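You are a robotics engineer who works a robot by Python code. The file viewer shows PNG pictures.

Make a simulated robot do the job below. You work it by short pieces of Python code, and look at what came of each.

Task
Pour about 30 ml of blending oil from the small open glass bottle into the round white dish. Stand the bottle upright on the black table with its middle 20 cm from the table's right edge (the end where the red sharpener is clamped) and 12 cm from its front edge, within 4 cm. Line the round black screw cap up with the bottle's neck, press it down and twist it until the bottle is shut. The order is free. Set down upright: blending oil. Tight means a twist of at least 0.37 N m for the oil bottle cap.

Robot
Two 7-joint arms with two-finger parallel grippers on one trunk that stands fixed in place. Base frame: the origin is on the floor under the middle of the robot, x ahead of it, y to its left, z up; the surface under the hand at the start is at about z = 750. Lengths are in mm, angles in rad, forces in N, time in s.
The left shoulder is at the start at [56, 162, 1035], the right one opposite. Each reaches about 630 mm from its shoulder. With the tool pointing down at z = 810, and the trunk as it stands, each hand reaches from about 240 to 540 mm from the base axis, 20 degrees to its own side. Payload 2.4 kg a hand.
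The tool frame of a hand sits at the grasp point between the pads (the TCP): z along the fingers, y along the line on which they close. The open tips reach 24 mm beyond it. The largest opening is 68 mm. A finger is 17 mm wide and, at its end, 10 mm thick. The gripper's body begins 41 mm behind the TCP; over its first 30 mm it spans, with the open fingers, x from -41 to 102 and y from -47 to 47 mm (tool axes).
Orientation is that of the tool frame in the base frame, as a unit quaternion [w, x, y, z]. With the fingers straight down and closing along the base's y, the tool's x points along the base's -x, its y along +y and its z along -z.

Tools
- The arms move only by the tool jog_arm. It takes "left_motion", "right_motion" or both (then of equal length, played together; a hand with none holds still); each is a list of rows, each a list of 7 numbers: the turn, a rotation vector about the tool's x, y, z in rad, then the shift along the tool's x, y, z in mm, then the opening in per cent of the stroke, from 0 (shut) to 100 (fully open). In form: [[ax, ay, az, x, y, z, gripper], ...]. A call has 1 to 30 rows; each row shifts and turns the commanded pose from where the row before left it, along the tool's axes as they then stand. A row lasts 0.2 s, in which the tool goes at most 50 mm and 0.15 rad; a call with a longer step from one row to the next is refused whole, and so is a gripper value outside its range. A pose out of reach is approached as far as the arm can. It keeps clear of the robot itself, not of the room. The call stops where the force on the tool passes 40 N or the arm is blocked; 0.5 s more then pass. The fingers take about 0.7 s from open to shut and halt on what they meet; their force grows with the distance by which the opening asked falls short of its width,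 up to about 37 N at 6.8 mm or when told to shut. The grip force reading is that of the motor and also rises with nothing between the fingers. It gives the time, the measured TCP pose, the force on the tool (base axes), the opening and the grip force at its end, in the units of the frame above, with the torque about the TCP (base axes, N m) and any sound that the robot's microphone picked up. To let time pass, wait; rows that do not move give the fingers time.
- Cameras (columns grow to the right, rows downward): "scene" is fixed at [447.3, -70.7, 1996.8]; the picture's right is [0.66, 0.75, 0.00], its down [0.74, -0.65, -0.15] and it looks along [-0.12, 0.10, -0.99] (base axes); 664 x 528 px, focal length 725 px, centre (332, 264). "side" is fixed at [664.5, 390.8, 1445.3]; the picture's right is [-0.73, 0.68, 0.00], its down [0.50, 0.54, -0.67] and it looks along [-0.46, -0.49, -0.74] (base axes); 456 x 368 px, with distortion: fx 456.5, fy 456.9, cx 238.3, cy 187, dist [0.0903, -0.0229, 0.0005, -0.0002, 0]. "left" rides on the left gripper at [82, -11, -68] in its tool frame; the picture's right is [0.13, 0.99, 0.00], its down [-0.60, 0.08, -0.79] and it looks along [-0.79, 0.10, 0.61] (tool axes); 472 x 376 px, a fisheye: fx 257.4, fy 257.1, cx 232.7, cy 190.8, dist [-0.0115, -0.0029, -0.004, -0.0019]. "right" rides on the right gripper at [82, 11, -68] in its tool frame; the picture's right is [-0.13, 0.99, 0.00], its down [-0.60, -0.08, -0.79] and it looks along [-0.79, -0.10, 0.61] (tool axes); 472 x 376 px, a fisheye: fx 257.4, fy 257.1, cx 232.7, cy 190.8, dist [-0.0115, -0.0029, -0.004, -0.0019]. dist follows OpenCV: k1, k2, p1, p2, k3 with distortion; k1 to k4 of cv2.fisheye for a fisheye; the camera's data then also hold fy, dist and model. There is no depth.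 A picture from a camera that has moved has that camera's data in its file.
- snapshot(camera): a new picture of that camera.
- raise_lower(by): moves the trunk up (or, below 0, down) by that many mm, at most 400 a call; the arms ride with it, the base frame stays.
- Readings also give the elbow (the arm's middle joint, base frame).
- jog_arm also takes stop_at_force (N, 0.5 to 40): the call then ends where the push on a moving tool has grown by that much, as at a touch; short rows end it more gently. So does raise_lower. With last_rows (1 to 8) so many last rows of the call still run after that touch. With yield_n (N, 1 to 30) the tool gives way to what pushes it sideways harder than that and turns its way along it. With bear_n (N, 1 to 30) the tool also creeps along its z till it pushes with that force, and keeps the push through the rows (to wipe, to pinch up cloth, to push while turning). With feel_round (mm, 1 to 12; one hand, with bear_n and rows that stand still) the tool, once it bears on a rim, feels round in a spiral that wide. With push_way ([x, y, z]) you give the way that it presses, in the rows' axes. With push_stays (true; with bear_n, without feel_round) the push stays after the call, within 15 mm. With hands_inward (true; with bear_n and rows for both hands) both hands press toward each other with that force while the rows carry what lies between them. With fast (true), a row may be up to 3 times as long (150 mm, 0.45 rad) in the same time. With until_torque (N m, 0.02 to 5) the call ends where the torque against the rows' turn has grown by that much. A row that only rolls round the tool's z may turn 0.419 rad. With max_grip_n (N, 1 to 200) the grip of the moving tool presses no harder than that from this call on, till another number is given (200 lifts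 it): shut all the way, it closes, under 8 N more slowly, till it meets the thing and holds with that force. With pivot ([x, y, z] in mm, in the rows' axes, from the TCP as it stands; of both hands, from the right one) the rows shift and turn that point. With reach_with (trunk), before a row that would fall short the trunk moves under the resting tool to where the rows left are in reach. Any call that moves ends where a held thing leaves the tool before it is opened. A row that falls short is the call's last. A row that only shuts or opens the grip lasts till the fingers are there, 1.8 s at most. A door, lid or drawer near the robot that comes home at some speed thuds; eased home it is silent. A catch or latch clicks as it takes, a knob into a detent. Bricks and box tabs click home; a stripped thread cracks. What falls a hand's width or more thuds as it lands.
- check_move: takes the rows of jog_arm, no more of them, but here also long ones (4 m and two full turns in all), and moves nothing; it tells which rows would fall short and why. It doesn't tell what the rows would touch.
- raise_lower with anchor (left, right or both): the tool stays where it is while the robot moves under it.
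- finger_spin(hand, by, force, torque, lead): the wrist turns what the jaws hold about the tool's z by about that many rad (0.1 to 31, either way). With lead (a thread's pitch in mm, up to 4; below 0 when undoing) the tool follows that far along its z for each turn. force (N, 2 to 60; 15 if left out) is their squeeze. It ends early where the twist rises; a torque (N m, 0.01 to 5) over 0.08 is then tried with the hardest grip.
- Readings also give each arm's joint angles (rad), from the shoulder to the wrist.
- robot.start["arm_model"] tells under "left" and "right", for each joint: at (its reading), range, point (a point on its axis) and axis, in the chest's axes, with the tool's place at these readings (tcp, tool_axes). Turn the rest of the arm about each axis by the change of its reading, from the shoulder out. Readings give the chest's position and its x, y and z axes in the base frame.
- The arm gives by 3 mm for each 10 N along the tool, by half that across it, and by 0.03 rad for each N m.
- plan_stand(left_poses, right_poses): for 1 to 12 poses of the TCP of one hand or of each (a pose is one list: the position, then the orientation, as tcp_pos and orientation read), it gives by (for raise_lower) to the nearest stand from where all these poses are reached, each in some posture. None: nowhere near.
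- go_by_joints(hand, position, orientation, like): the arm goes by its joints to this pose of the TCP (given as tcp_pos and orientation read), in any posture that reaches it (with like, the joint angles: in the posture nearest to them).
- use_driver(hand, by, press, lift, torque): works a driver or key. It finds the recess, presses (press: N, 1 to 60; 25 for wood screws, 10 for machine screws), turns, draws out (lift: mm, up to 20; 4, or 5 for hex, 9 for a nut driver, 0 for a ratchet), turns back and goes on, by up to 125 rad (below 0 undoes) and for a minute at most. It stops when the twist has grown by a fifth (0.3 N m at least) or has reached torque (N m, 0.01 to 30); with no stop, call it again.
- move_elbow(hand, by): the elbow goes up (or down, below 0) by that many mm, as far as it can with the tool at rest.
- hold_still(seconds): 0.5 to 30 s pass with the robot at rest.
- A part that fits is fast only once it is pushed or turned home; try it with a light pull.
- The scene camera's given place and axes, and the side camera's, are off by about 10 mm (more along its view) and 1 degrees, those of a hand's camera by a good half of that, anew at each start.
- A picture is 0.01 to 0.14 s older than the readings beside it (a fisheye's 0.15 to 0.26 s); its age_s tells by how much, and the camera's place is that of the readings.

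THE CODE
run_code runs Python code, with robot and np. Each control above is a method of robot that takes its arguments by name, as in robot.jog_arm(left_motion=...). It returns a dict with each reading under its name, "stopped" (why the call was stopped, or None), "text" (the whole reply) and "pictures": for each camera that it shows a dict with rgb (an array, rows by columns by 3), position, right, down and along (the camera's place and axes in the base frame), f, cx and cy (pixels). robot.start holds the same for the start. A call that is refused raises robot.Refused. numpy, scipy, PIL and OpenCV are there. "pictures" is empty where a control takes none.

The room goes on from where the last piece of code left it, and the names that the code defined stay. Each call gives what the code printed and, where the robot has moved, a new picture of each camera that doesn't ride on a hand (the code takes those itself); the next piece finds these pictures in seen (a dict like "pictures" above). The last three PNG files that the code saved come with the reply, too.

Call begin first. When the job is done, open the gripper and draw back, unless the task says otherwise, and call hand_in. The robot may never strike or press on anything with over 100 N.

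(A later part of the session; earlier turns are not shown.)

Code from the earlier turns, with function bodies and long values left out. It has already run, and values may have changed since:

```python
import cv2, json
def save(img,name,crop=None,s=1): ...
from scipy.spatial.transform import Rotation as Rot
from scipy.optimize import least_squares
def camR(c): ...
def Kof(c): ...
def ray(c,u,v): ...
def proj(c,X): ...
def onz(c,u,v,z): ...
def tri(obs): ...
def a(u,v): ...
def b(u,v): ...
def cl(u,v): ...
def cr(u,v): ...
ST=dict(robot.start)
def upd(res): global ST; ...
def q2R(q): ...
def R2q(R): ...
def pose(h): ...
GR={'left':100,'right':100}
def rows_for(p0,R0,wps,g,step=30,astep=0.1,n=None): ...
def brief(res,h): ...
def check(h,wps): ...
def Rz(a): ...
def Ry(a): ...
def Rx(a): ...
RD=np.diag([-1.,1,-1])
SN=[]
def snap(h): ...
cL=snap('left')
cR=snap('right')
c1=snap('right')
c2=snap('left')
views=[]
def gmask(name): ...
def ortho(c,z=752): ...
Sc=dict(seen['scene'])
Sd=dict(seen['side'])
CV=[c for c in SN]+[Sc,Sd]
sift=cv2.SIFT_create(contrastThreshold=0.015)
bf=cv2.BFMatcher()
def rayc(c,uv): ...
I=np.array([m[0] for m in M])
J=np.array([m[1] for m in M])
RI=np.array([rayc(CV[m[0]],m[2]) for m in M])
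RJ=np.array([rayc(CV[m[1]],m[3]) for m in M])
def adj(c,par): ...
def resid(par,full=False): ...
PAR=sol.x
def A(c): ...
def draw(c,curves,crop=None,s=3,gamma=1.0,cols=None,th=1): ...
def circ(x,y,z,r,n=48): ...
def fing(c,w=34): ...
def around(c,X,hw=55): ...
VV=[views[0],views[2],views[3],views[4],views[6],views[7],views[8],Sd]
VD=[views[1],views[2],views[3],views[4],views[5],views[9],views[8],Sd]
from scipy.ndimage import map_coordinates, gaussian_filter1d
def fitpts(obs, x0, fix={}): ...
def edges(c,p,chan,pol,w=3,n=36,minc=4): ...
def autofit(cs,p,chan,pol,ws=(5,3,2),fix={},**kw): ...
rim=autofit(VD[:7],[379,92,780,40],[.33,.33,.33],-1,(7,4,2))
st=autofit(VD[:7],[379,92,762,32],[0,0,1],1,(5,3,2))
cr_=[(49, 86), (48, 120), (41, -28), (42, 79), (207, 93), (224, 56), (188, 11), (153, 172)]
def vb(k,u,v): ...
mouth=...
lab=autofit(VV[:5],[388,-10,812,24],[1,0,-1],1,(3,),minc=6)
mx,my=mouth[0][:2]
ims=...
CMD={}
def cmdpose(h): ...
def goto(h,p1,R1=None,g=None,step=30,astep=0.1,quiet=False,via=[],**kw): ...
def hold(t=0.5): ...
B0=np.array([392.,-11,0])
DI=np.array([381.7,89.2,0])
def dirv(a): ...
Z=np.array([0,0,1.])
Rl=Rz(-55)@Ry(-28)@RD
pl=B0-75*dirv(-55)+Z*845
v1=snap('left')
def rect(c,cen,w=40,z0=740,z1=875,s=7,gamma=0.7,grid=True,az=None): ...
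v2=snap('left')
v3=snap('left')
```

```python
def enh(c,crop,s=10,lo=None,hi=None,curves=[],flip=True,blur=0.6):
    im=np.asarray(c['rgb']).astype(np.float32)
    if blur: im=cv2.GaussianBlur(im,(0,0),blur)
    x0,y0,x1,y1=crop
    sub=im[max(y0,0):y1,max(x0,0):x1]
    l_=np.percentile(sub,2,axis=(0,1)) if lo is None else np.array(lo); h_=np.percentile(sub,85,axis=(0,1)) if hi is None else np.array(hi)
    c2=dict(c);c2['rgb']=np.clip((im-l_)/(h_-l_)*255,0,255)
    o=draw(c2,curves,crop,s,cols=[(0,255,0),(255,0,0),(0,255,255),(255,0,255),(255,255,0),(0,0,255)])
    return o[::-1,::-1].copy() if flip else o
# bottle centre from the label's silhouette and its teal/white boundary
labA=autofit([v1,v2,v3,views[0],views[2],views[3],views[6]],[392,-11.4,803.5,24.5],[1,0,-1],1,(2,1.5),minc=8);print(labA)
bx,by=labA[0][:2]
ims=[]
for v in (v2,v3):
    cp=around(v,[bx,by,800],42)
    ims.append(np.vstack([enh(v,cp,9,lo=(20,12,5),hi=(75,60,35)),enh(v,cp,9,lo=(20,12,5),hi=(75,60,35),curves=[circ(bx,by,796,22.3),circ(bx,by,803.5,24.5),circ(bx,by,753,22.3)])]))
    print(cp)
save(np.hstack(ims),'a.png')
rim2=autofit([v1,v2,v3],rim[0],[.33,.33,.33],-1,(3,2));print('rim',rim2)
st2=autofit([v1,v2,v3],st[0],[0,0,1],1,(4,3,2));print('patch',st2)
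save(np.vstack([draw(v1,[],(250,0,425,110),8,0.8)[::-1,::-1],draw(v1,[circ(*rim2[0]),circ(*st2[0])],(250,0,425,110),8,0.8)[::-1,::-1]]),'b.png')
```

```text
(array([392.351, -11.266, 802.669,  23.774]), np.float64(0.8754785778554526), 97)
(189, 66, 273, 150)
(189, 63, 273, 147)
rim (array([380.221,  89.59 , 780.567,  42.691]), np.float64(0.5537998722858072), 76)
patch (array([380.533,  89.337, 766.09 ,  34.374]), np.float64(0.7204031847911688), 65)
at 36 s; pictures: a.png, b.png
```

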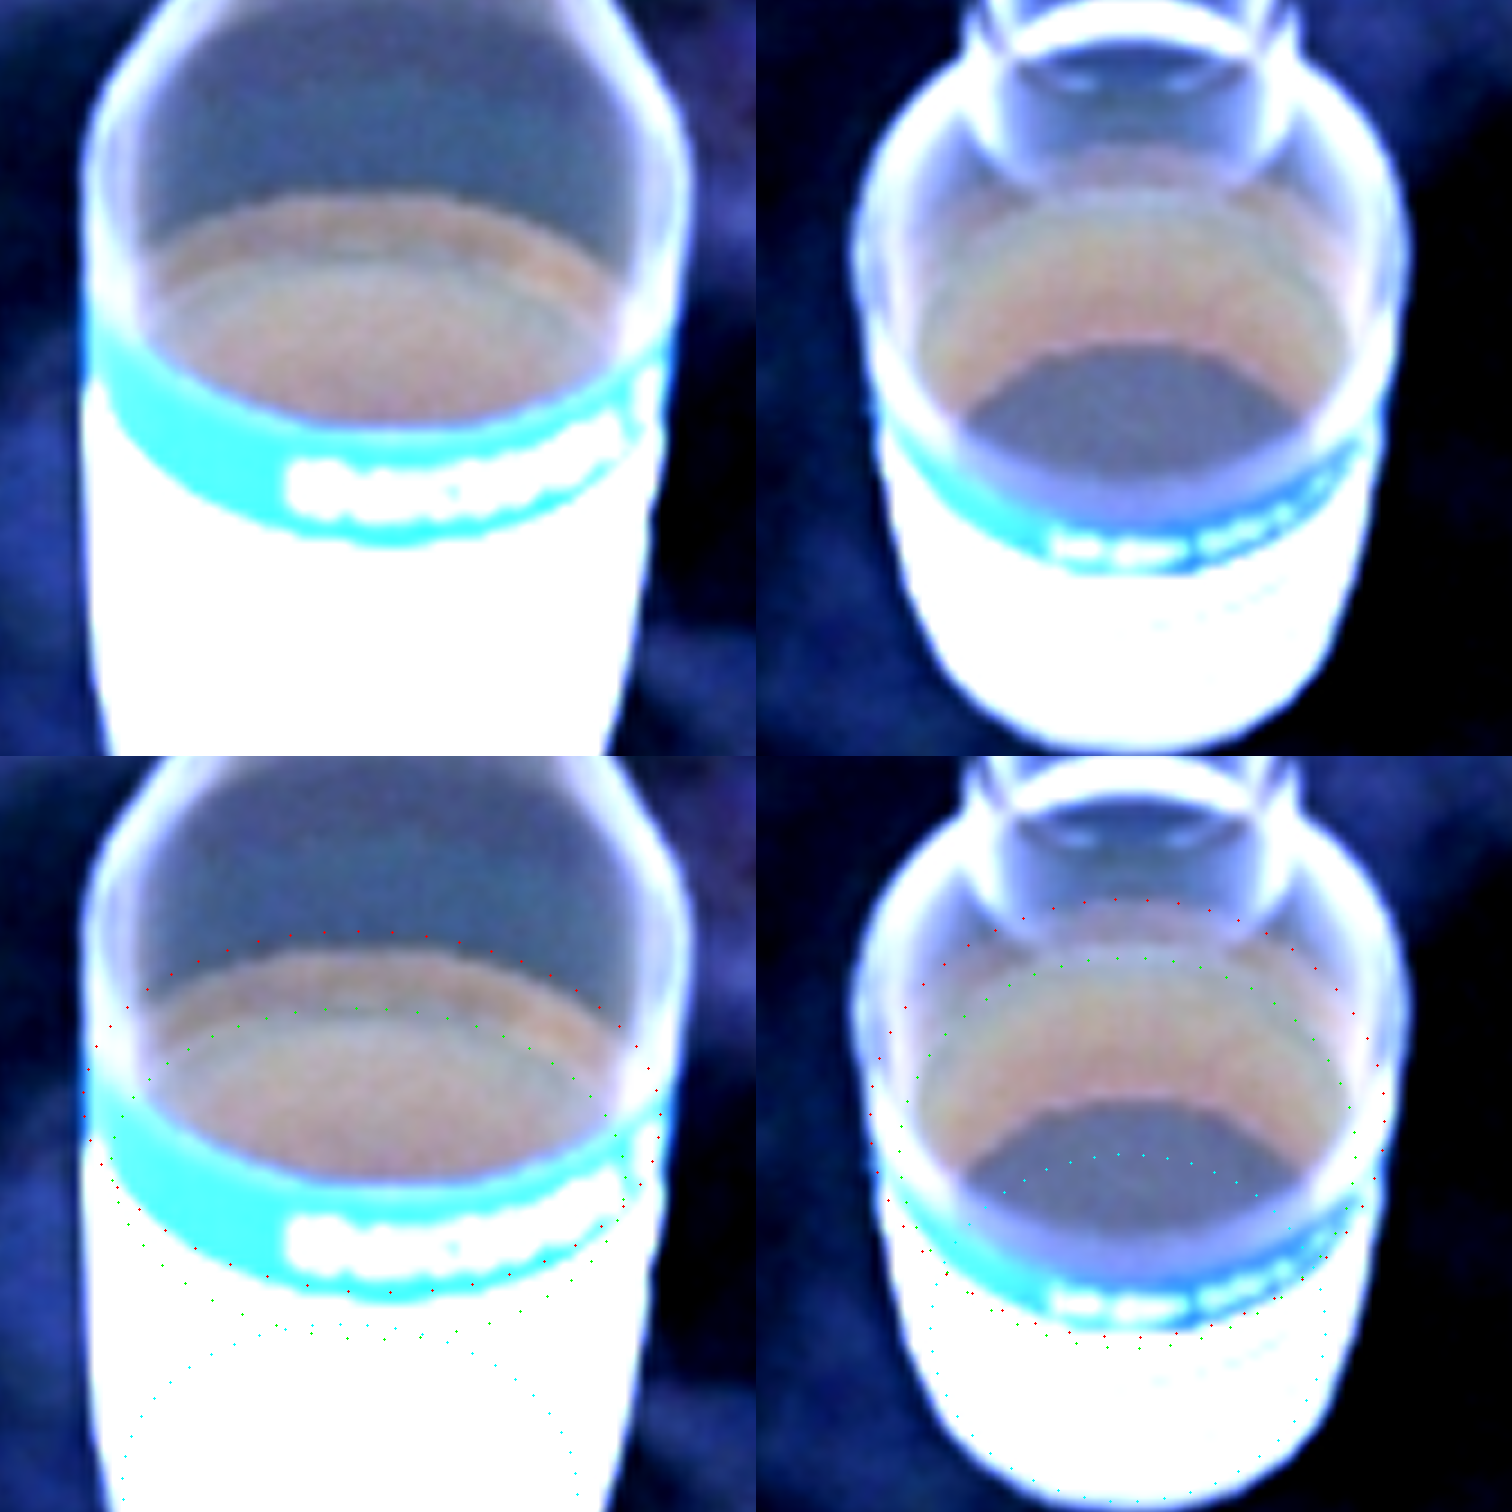

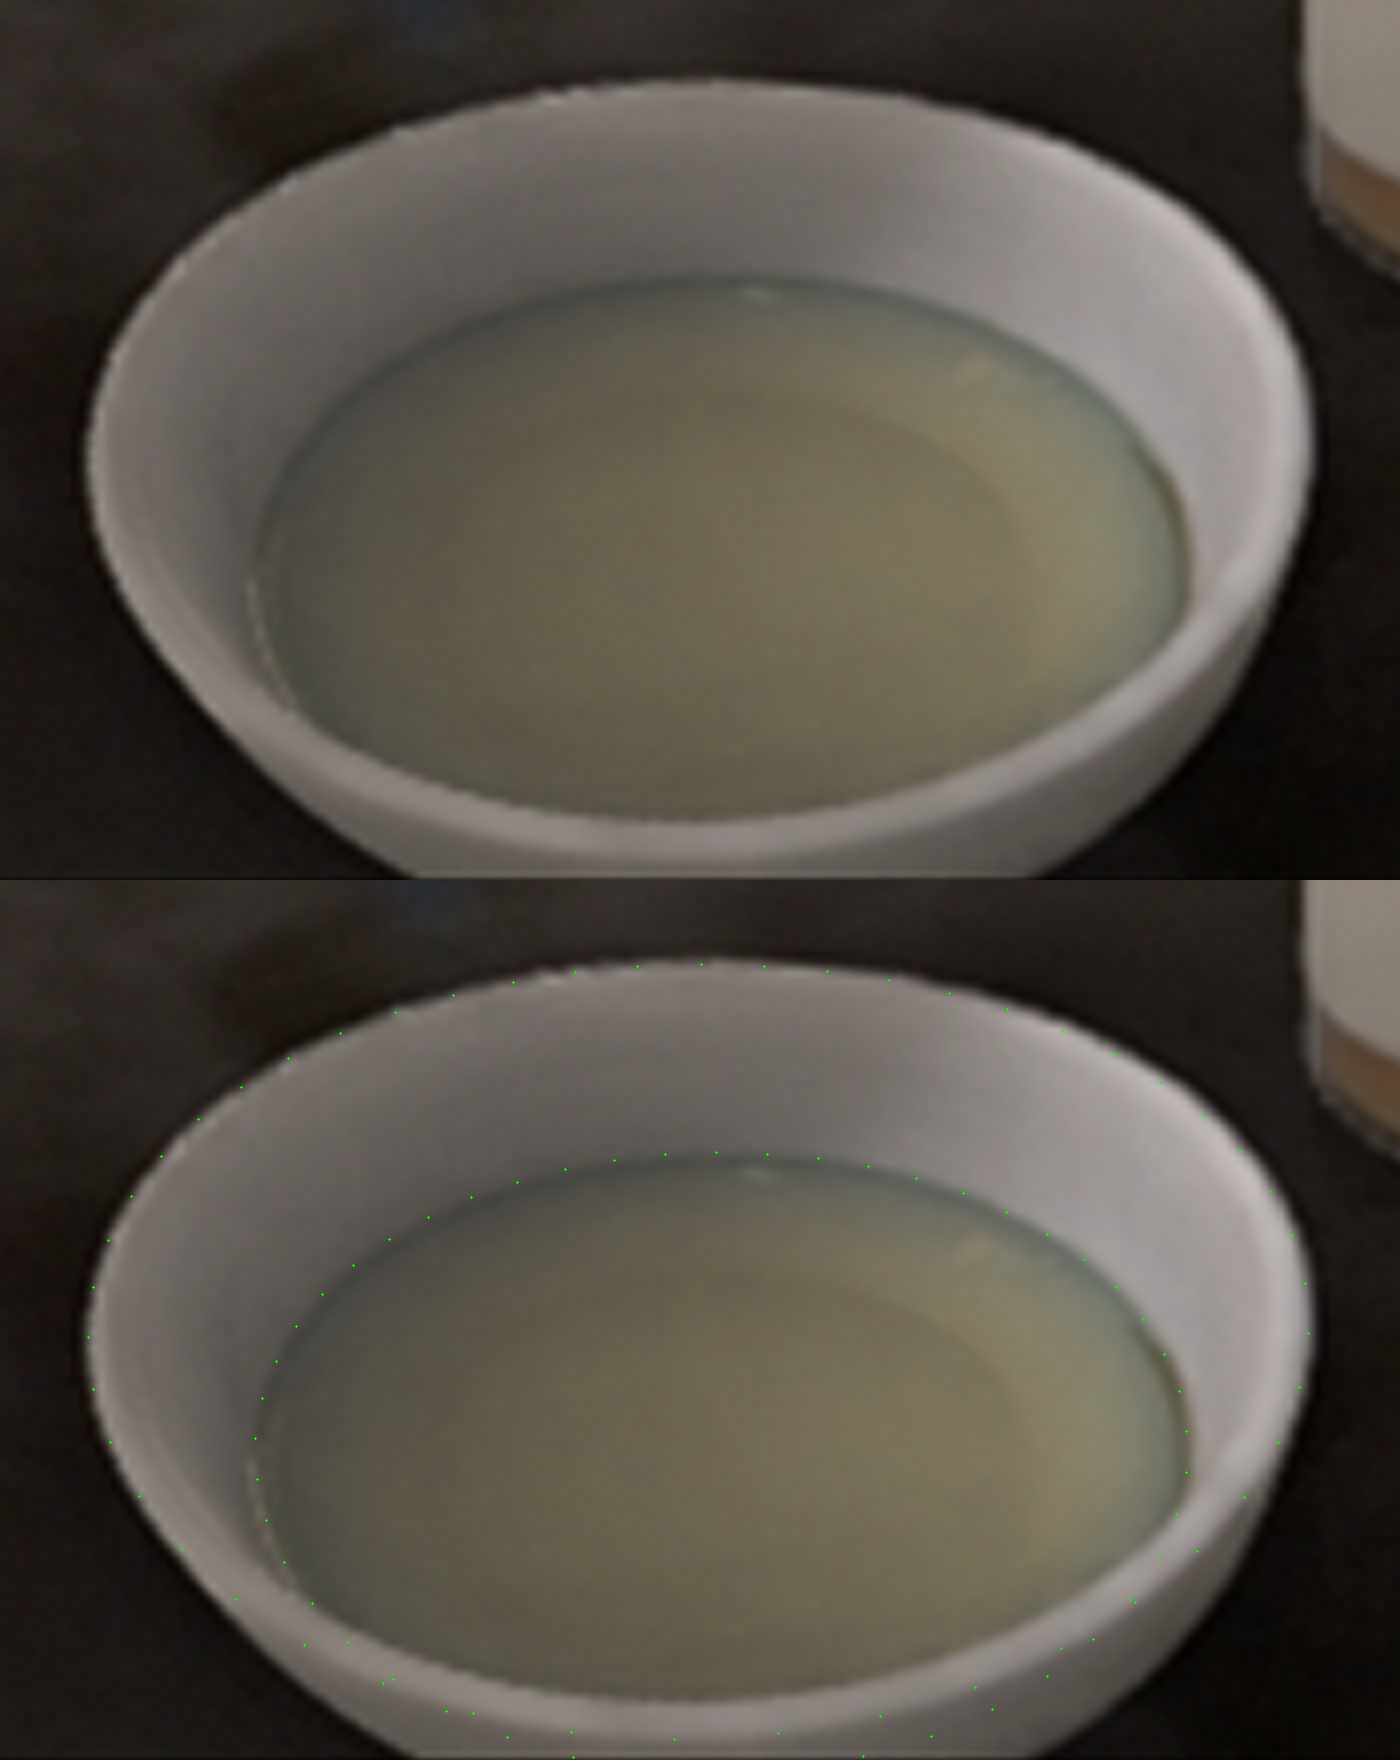

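```python
goto('left',[330,200,980],Rz(-40)@Ry(5)@RD)
def RG(a,p):
    d=dirv(a);c_,s_=np.cos(np.radians(p)),np.sin(np.radians(p))
    z=d*c_-Z*s_;x=d*s_+Z*c_;return np.array([x,np.cross(z,x),z]).T
B0=np.array([392.3,-11.3,0]);TG=np.array([351.,-50,0])
# sharpener corners
for p in [(473/4+140,545/4+260),(577/4+140,665/4+260),(324/4+140,668/4+260),(370/4+140,600/4+260),(405/4+140,566/4+260)]: print(onz(A(Sc),*p,850),onz(A(Sc),*p,760))
aa=40
check('right',[([331,-121,1000],RG(120,90)),([331,-121,1000],RG(aa,90)),(B0-80*dirv(aa)+Z*920,RG(aa,45)),(B0-80*dirv(aa)+Z*900,RG(aa,5)),(B0-80*dirv(aa)+Z*802,RG(aa,5)),(B0-8*dirv(aa)+Z*802,RG(aa,5)),(B0-8*dirv(aa)+Z*870,RG(aa,5)),(DI-75*dirv(50)+Z*860,RG(50,60)),(DI-70*dirv(50)+Z*825,RG(50,95)),(TG+Z*870,RG(aa,5)),(TG-8*dirv(aa)+Z*802,RG(aa,5)),(TG-60*dirv(aa)+Z*802,RG(aa,5))])
```

```text
left t 38.4 pos [329.4, 199.0, 979.3] q [-0.04, 0.344, 0.938, 0.014] F [0.4, -0.2, 0.0] T [0.0, 0.01, 0.01] w 68.2 gf 0.0 stop None
   err [-0.6 -1.  -0.7] [-0.003 -0.001 -0.005] joints [2.354, 0.995, -1.902, 1.955, 1.979, -1.723, 0.216]
[ 398.23  -164.324  850.   ] [ 393.216 -170.185  760.   ]
[ 460.138 -163.344  850.   ] [ 459.926 -169.13   760.   ]
[ 396.308 -238.379  850.   ] [ 391.144 -249.985  760.   ]
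[ 388.036 -208.308  850.   ] [ 382.23  -217.582  760.   ]
[ 386.957 -189.63   850.   ] [ 381.068 -197.455  760.   ]
right hand would fall short: row 3, 4, 5, 6 (row 3: joint 4 at its end (1 is at the shoulder); short by 8.0 mm and 0.07 rad; another posture of the arm reaches the last pose; with reach_with the robot looks for a place from which the rows are in reach)
at 38 s; pictures: scene, side
```

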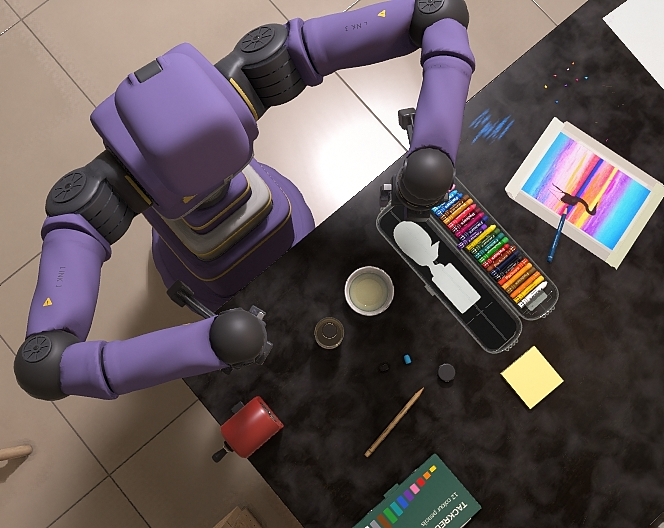

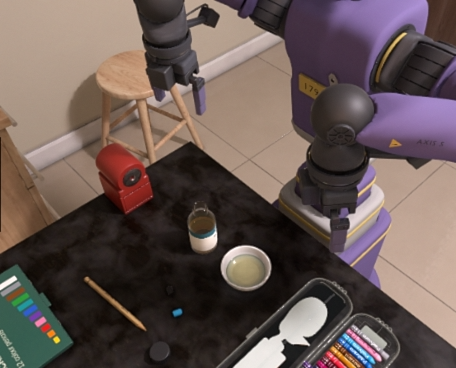

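```python
def PS(p,R): return [float(x) for x in p]+R2q(R)
CAP=np.array([571.5,97,0])
print(robot.plan_stand(left_poses=[PS(CAP+Z*777,RD),PS(CAP+Z*830,RD)])['text'])
print(robot.plan_stand(left_poses=[PS(TG+Z*875,Rz(-40)@RD),PS(TG+Z*930,Rz(-40)@RD)],right_poses=[PS(TG-8*dirv(aa)+Z*802,RG(aa,5))])['text'])
print(robot.plan_stand(right_poses=[PS(TG-8*dirv(aa)+Z*802,RG(aa,5)),PS(B0-80*dirv(aa)+Z*802,RG(aa,5)),PS(DI-70*dirv(50)+Z*825,RG(50,95))])['text'])
for aa in (40,55):
    check('right',[([331,-121,1000],RG(120,90)),([380,-60,1000],RG(aa,90)),(B0+Z*930,RG(aa,45)),(B0+Z*910,RG(aa,5)),(B0-8*dirv(aa)+Z*802,RG(aa,5)),(B0-8*dirv(aa)+Z*870,RG(aa,5)),(DI-75*dirv(50)+Z*860,RG(50,60)),(DI-70*dirv(50)+Z*825,RG(50,95)),(TG+Z*840,RG(aa,5)),(TG-8*dirv(aa)+Z*802,RG(aa,5)),(TG-60*dirv(aa)+Z*802,RG(aa,5))])
am=robot.start['arm_model']['right'];pt=np.array(am['point']);print([np.linalg.norm(pt[i+1]-pt[i]) for i in range(6)],np.linalg.norm(pt[3]-pt[1]),np.linalg.norm(pt[5]-pt[3]),np.linalg.norm(pt[5]-am['tcp']))
print(ST['chest position'],ST['chest axes'],ST['trunk travel left (down, up)'])
```

```text
by: None
by: 100.0
by: 0.0
every row is in reach
every row is in reach
[np.float64(61.10000000000001), np.float64(71.76559064064058), np.float64(169.44105169645283), np.float64(75.37672054421044), np.float64(150.1629781271003), np.float64(55.09128787748568)] 240.59362003178722 222.36197966379055 166.04818577750254
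[40.4, 1.3, 1039.7] [[0.9887, 0.0, -0.1497], [0.0, 1.0, -0.0004], [0.1497, 0.0004, 0.9887]] [-254.0, 595.0]
at 38 s; pictures: scene, side
```

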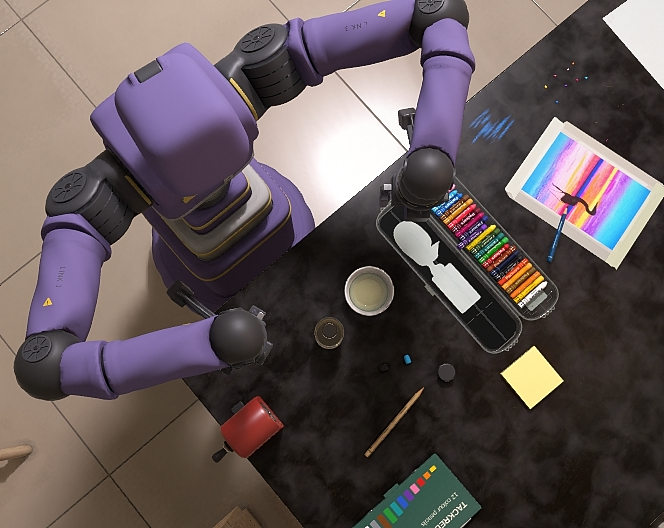

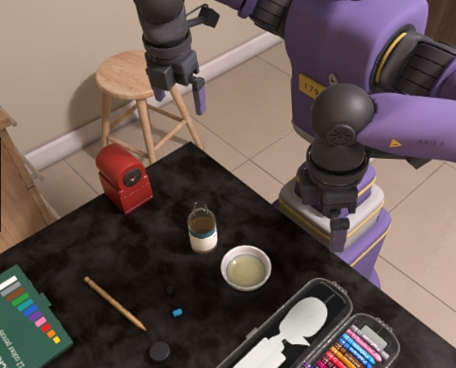

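```python
aa=45
goto('right',[380,-60,1000],RG(aa,90),via=[([340,-110,1000],RG(120,90))],astep=0.12)
goto('right',B0-15*dirv(aa)+Z*935,RG(aa,45))
goto('right',B0-15*dirv(aa)+Z*915,RG(aa,5));hold()
print(ST['right_elbow'])
w1=snap('right');w2=snap('left')
save(np.hstack([draw(v,[circ(B0[0],B0[1],862,12),circ(B0[0],B0[1],803,24.5)],None,2,0.6) for v in (w2,w1)]),'c.png')
```

```text
right t 44.0 pos [379.0, -61.6, 1002.3] q [0.0, 0.923, 0.384, -0.002] F [-0.6, 0.1, -0.2] T [0.01, -0.01, 0.0] w 67.8 gf 0.1 stop None
   err [-1.  -1.6  2.3] [-0.002  0.004  0.003] joints [2.527, 0.358, -2.175, 1.599, -0.812, 1.368, 0.133]
right t 46.2 pos [380.5, -22.8, 937.4] q [-0.148, 0.853, 0.354, 0.354] F [-0.5, -0.3, 0.3] T [-0.03, 0.0, -0.03] w 67.8 gf 0.0 stop None
   err [-1.193 -0.893  2.4  ] [ 0.003 -0.     0.002] joints [2.299, 0.721, -2.155, 2.257, -2.07, 0.606, 1.07]
right t 48.1 pos [380.7, -21.8, 916.5] q [-0.258, 0.682, 0.281, 0.624] F [0.2, -0.3, 1.0] T [0.0, -0.01, -0.02] w 67.8 gf 0.0 stop None
   err [-0.993  0.107  1.5  ] [ 0.     0.002 -0.003] joints [0.511, 0.778, -0.726, 2.327, -2.862, 0.51, 0.567]
[136.7, -317.8, 876.4]
at 49 s; pictures: scene, side, c.png
```

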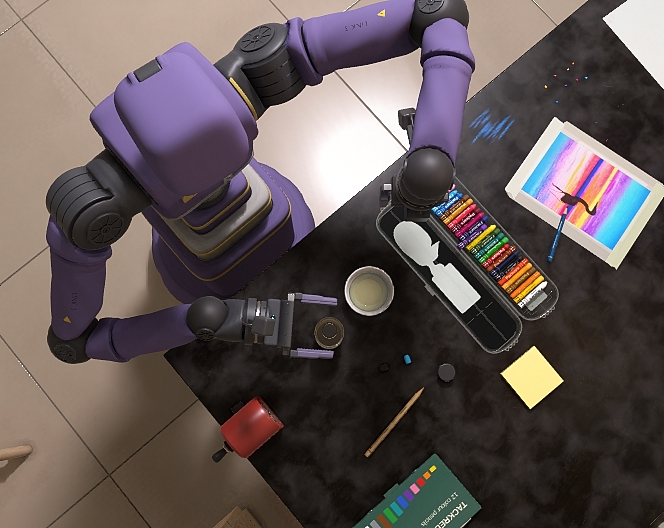

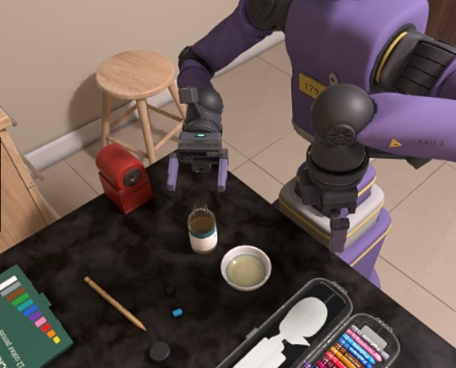

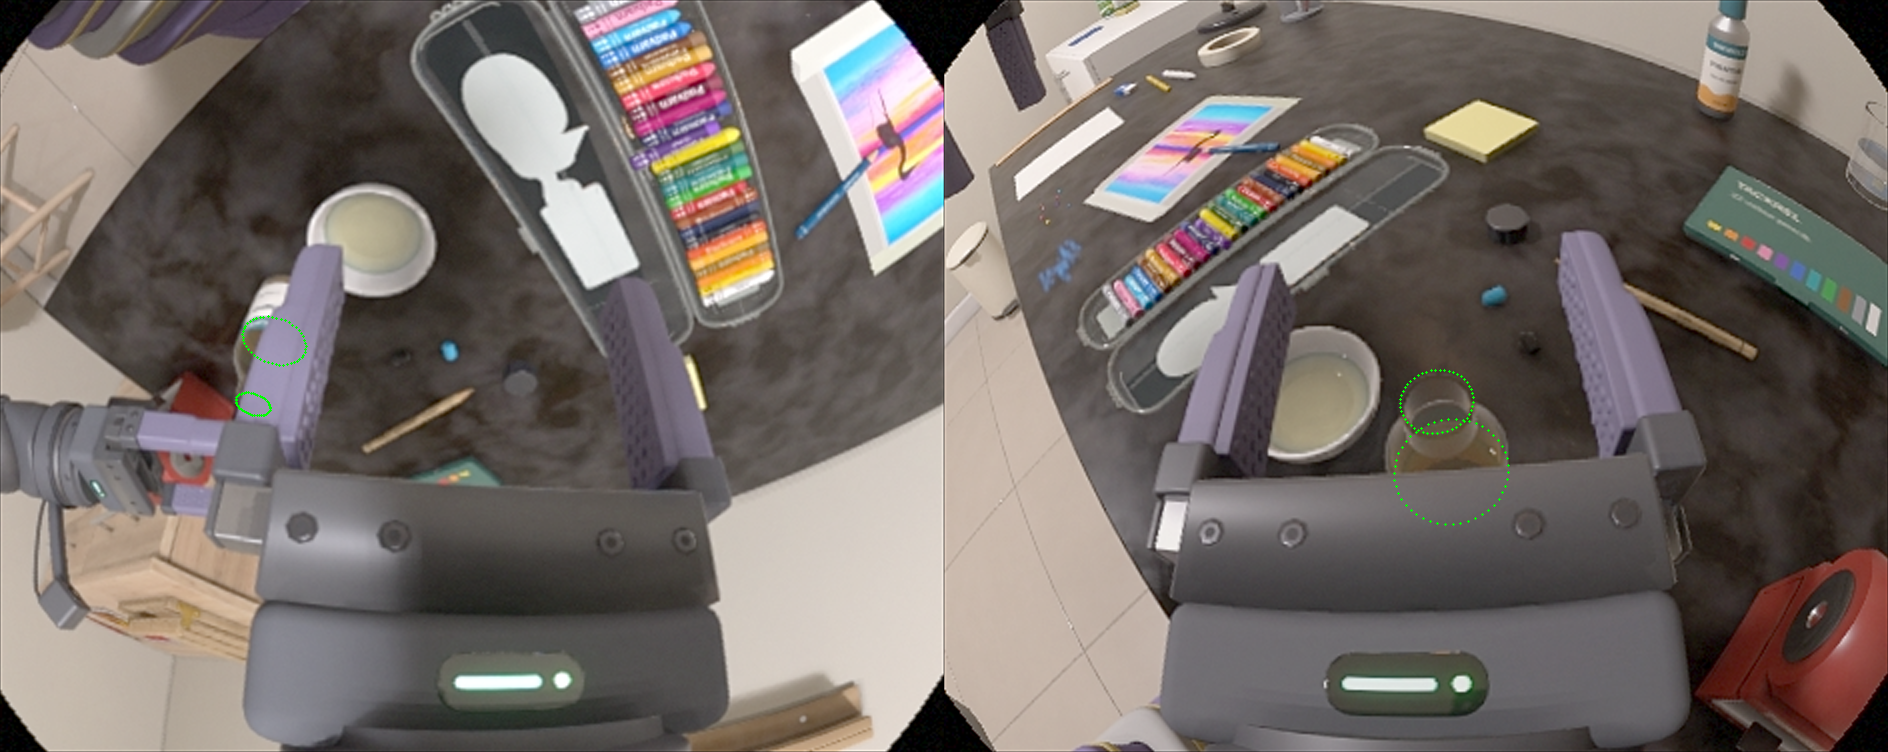

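```python
def feats(c):
    im,m=ortho(A(c)); g=cv2.cvtColor(im,cv2.COLOR_RGB2GRAY); g=(255*(g/255.)**0.6).astype(np.uint8)
    kp,de=sift.detectAndCompute(g,m)
    pts=np.array([k.pt for k in kp]); X=np.c_[200+pts[:,1],-280+pts[:,0],np.full(len(pts),752)]
    return (X,proj(A(c),X),de,np.array([k.size for k in kp]))
def calib(cams):
    global CV,I,J,RI,RJ,PAR
    CV=cams;FE=[feats(c) for c in CV];M=[]
    for i in range(len(CV)):
        for j in range(i+1,len(CV)):
            if np.linalg.norm(CV[i]['position']-CV[j]['position'])<25: continue
            mm=[(i,j,FE[i][1][m1.queryIdx],FE[j][1][m1.trainIdx]) for m1,m2 in bf.knnMatch(FE[i][2],FE[j][2],k=2) if m1.distance<0.72*m2.distance and np.linalg.norm(FE[i][0][m1.queryIdx]-FE[j][0][m1.trainIdx])<25 and FE[i][3][m1.queryIdx]<20]
            if len(mm)>60: mm=[mm[k] for k in np.random.RandomState(0).permutation(len(mm))[:60]]
            M+=mm
    I=np.array([m[0] for m in M]);J=np.array([m[1] for m in M])
    RI=np.array([rayc(CV[m[0]],m[2]) for m in M]);RJ=np.array([rayc(CV[m[1]],m[3]) for m in M])
    sol=least_squares(resid,PAR,loss='cauchy',x_scale=np.array(([0.01]*3+[4]*3)*4));PAR=sol.x;print(PAR.reshape(4,6))
    r1,X,sn=resid(PAR,True);ok=(abs(r1)<1)&(sn>0.25)
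    print(np.histogram(X[ok,2],bins=np.arange(742,768,2)))
    print([(CV[k]['name'][0],int(((I==k)|(J==k)).sum()),round(float(np.median(abs(r1[(I==k)|(J==k)]))),2)) for k in range(len(CV))])
PAR_old=PAR.copy()
calib(SN+[Sc,Sd])
print(autofit([v1,v2,v3,views[0],views[2],views[3],views[6]],[392,-11.4,803.5,24.5],[1,0,-1],1,(2,1.5),minc=8))
print(autofit(VD[:7]+[v1,v2,v3,w1],rim[0],[.33,.33,.33],-1,(3,2)))
save(np.hstack([draw(v,[circ(B0[0],B0[1],862,12),circ(B0[0],B0[1],803,24.5)]+fing(v),(120,100,380,260),3.5,0.6) for v in (v3,w1)]),'c.png')
check('right',[(B0-10*dirv(aa)+Z*802,RG(aa,5)),(B0-10*dirv(aa)+Z*850,RG(aa,5)),(DI-75*dirv(50)+Z*850,RG(50,60)),(DI-70*dirv(50)+Z*825,RG(50,97)),(DI-75*dirv(50)+Z*850,RG(50,60)),(TG+Z*830,RG(aa,5)),(TG-10*dirv(aa)+Z*802,RG(aa,5)),(TG-60*dirv(aa)+Z*802,RG(aa,5))])
```

```text
[[  0.013  -0.001   0.005  -3.011   3.212  -9.614]
 [  0.001   0.011  -0.002  -1.218   6.699  -3.724]
 [ -0.025  -0.01    0.011   0.575  20.965 -17.503]
 [  0.009   0.004  -0.009  -4.355  -1.258  -9.895]]
(array([  20,   90,  277,  778, 1036,  570,  318,  264,  382,  740,  464,  169]), array([742, 744, 746, 748, 750, 752, 754, 756, 758, 760, 762, 764, 766]))
[('l', 1050, 0.22), ('r', 843, 0.35), ('r', 897, 0.42), ('l', 960, 0.48), ('l', 951, 0.31), ('l', 1022, 0.29), ('l', 1056, 0.51), ('l', 986, 0.27), ('l', 1021, 0.3), ('r', 932, 0.45), ('r', 884, 0.28), ('r', 973, 0.25), ('r', 886, 0.31), ('r', 1000, 0.26), ('l', 36, 1.69), ('l', 238, 0.45), ('l', 349, 0.46), ('r', 910, 0.31), ('l', 999, 0.37), ('s', 790, 0.23), ('s', 811, 0.25)]
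(array([392.471, -10.698, 802.402,  24.   ]), np.float64(0.7754921199681547), 97)
(array([381.614,  89.882, 779.248,  42.67 ]), np.float64(0.6679056930599956), 325)
every row is in reach
at 49 s; pictures: scene, side, c.png
```

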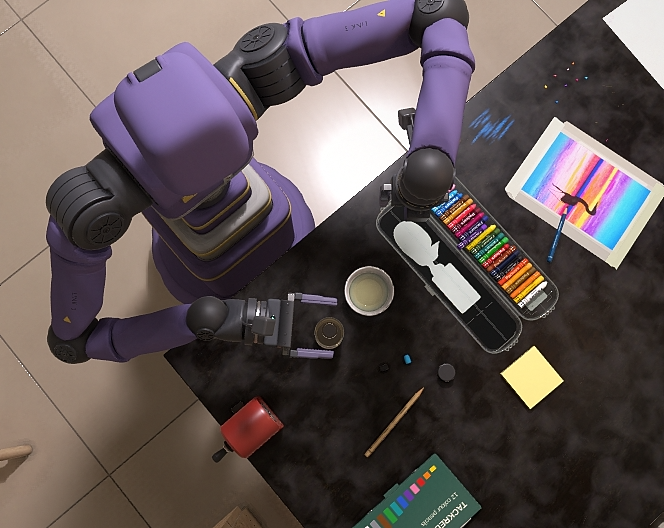

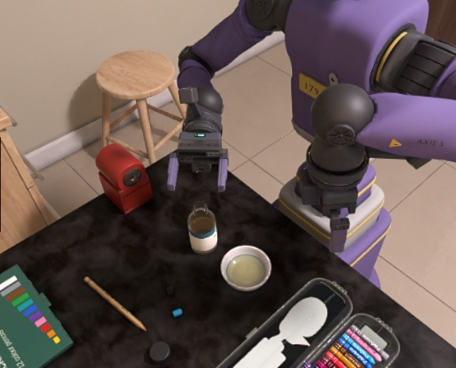

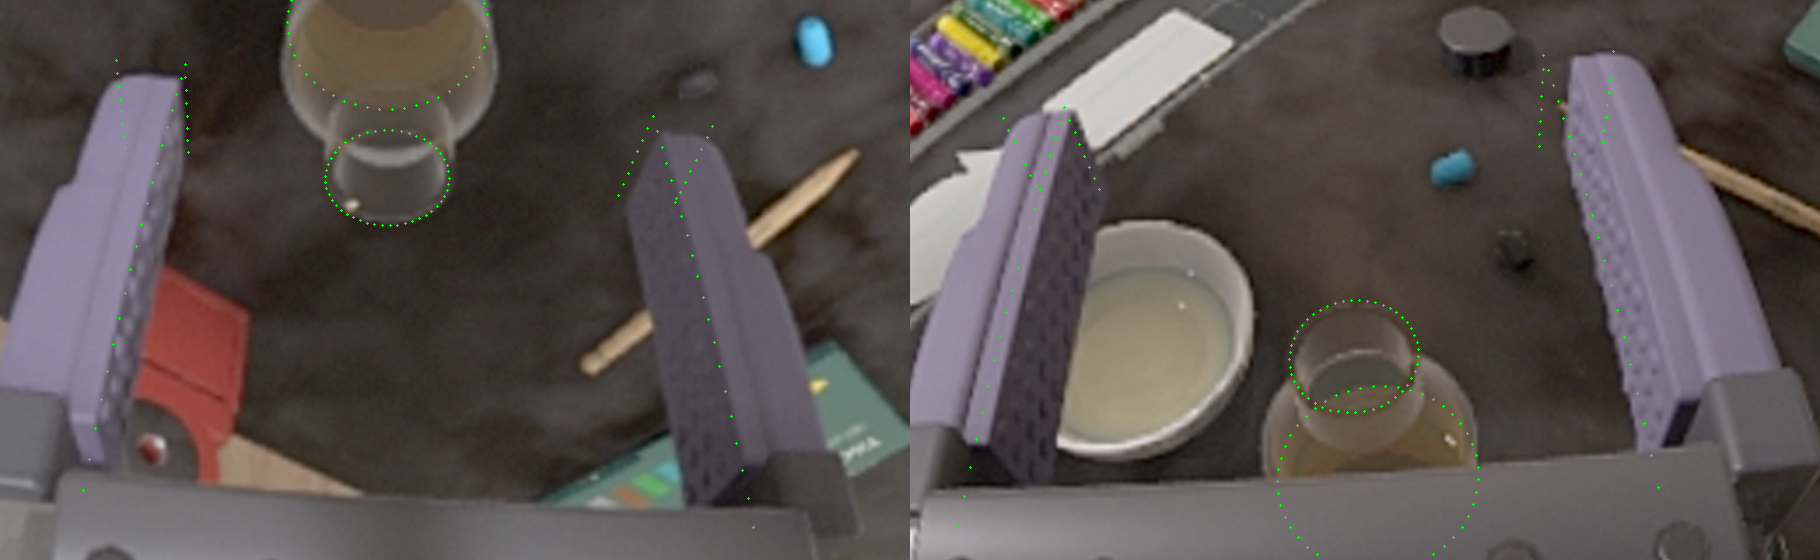

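```python
save(np.vstack([draw(v,[],(125,105,355,245),7,0.6) for v in (v2,w1)]),'c.png')
```

```text
at 49 s; pictures: c.png
```

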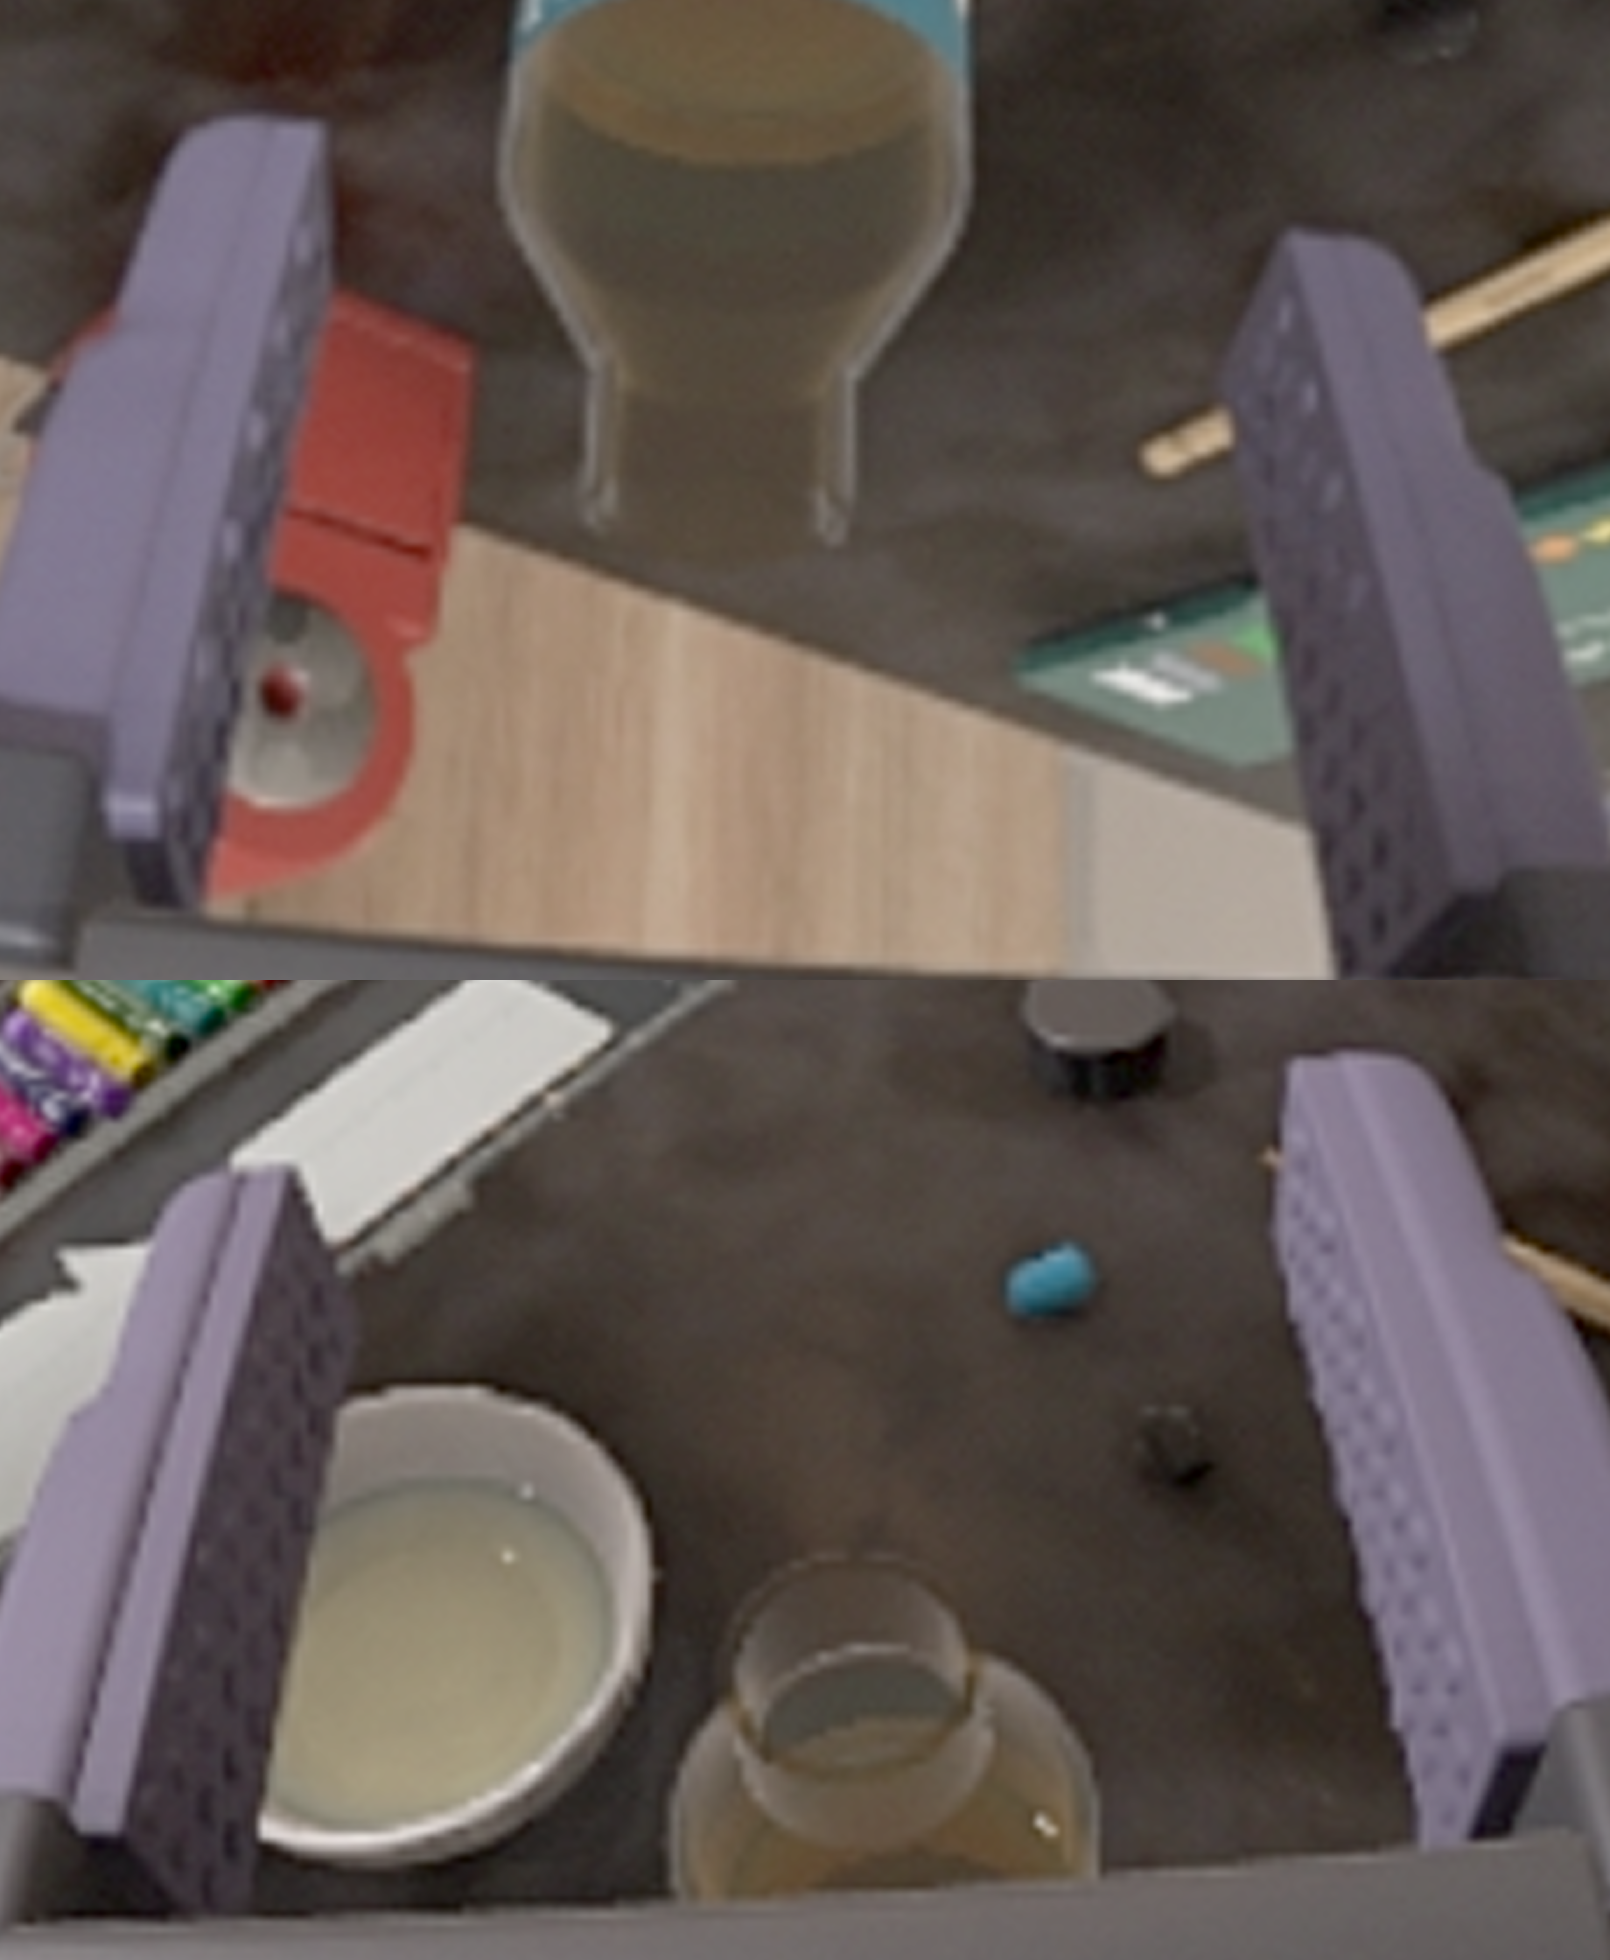

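```python
def px(u,v): return np.array([125+(u-3)/7,105+((v%980)-3)/7])
FP=[(v2,-1,'t',px(325,122)),(v2,1,'t',px(1289,232)),(v2,-1,'r',px(160,815)),(v2,1,'r',px(1461,895)),(v2,1,'f',px(1218,385)),
    (w1,-1,'t',px(290,1168)),(w1,1,'t',px(1290,1058)),(w1,-1,'r',px(122,1835)),(w1,1,'r',px(1507,1748)),(w1,-1,'f',px(358,1325)),(w1,1,'f',px(1272,1215))]
def resid2(q,show=False):
    par=q[:24];hw,zt,zr,op=q[24:28];pv=q[28:].reshape(-1,6)
    cs=[]
    for c,d in zip(CV,pv):
        c2=adj(c,par);R=Rot.from_rotvec(d[:3]).as_matrix()@camR(c2);c2['right'],c2['down'],c2['along']=R;c2['position']=c2['position']+d[3:];cs.append(c2)
    Pp=np.array([c['position'] for c in cs]);Rr=np.array([camR(c) for c in cs]);ff=np.array([c['f'] for c in cs])
    d1=np.einsum('nij,ni->nj',Rr[I],RI);d2=np.einsum('nij,ni->nj',Rr[J],RJ)
    p1=Pp[I];p2=Pp[J];w=p1-p2
    n=np.cross(d1,d2);n/=np.linalg.norm(n,axis=1)[:,None]
    s1=(752-p1[:,2])/d1[:,2];s2=(752-p2[:,2])/d2[:,2]
    r=(w*n).sum(1)/np.hypot(s1/ff[I],s2/ff[J])/0.5
    rr=np.sign(r)*np.sqrt(np.log1p(r*r))*0.6
    fr=[]
    for c,sy,k,uv in FP:
        X={'t':[hw,sy*op,zt],'r':[hw,sy*op,zr],'f':[-hw,sy*op,zt]}[k]
        fr+=list((proj(adj(c,par),c['tp']+c['tR']@X)[0]-uv)/(1.0 if k=='f' else 0.4))
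    sig=np.array(([0.01]*3+[4,4,7])*2+([0.02]*3+[12]*3)*2)
    if show: print(np.round(fr,1),np.median(abs(r))*0.5)
    return np.r_[rr,fr,par/sig,(hw-8)/0.7,(zt-23)/1,(op-34)/0.5,(pv/np.array([0.0015]*3+[0.4]*3)).ravel()]
q0=np.r_[PAR,8.5,24,-24,34,np.zeros(6*len(CV))]
s2_=least_squares(resid2,q0,x_scale='jac',max_nfev=25);resid2(s2_.x,True)
print(s2_.x[:24].reshape(4,6),s2_.x[24:28]);print(s2_.x[28:].reshape(-1,6).std(0))
PAR=s2_.x[:24].copy()
labA=autofit([v1,v2,v3,views[0],views[2],views[3],views[6]],[392,-11.4,803.5,24.5],[1,0,-1],1,(2,1.5),minc=8);print(labA)
print(autofit(VD[:7]+[v1,v2,v3,w1],rim[0],[.33,.33,.33],-1,(3,2)))
print('cap',tri([(A(c),u,v) for c,u,v in [(Sc,)+a(746,569)[1:],(Sd,)+b(159,760)[1:],(cL,)+cl(309,162)[1:],(cR,)+cr(1237,156)[1:],(w1,)+tuple(px(1097,1012))]]))
print('mouth r',fitpts([(w1,*px(*p)) for p in [(730,1680),(850,1550),(978,1660),(860,1783),(770,1760),(940,1585)]],[392,-11,862,12],{2:862}))
```

```text
[-0.1  0.6  0.8 -0.4 -1.3 -0.5  0.4  0.8  0.9 -1.1  0.5 -1.1 -0.9  0.8 -0.1  2.2 -2.4 -2.  -0.4 -0.5  0.3  2.5] 0.15349489401310787
[[  0.013  -0.004   0.004  -4.333   3.862  -9.994]
 [ -0.      0.006  -0.003  -4.407   7.119  -3.294]
 [ -0.02   -0.012   0.013  -2.549  14.345 -19.45 ]
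 [  0.011   0.006  -0.006  -3.925  -4.308  -9.452]] [  8.031  23.542 -31.642  35.248]
[0.001 0.001 0.001 0.431 0.264 0.318]
(array([392.684, -11.669, 802.499,  24.085]), np.float64(0.9145061730609957), 96)
(array([381.699,  89.151, 779.078,  42.811]), np.float64(0.8574573300556192), 326)
cap (array([571.017,  98.4  , 764.644]), [array([-0.3, -0.2]), array([-0. ,  0.3]), array([0.1, 0. ]), array([ 0.3, -0.4]), array([ 1.2, -0.4])])
mouth r (array([389.599, -10.445, 862.   ,  11.816]), np.float64(0.6136981471714908))
at 49 s; pictures: none, as the robot has not moved
```

```python
B0=np.array([391.5,-11.,0])
goto('right',B0-10*dirv(aa)+Z*850,RG(aa,5),step=10,stop_at_force=6);hold()
print(ST['right_elbow'])
w3=snap('right')
save(draw(w3,[circ(B0[0],B0[1],862,12),circ(B0[0],B0[1],825,24.5)]+fing(w3),None,3,0.6),'c.png')
```

```text
right t 52.4 pos [382.7, -17.9, 853.1] q [-0.26, 0.682, 0.281, 0.623] F [-0.9, -0.9, 0.6] T [0.02, 0.03, -0.04] w 67.8 gf 0.1 stop None
   err [-1.729  0.171  3.1  ] [0.002 0.004 0.   ] joints [0.321, 0.658, -0.695, 2.128, -2.822, 0.298, 0.302]
[107.6, -294.0, 845.3]
at 53 s; pictures: scene, side, c.png
```

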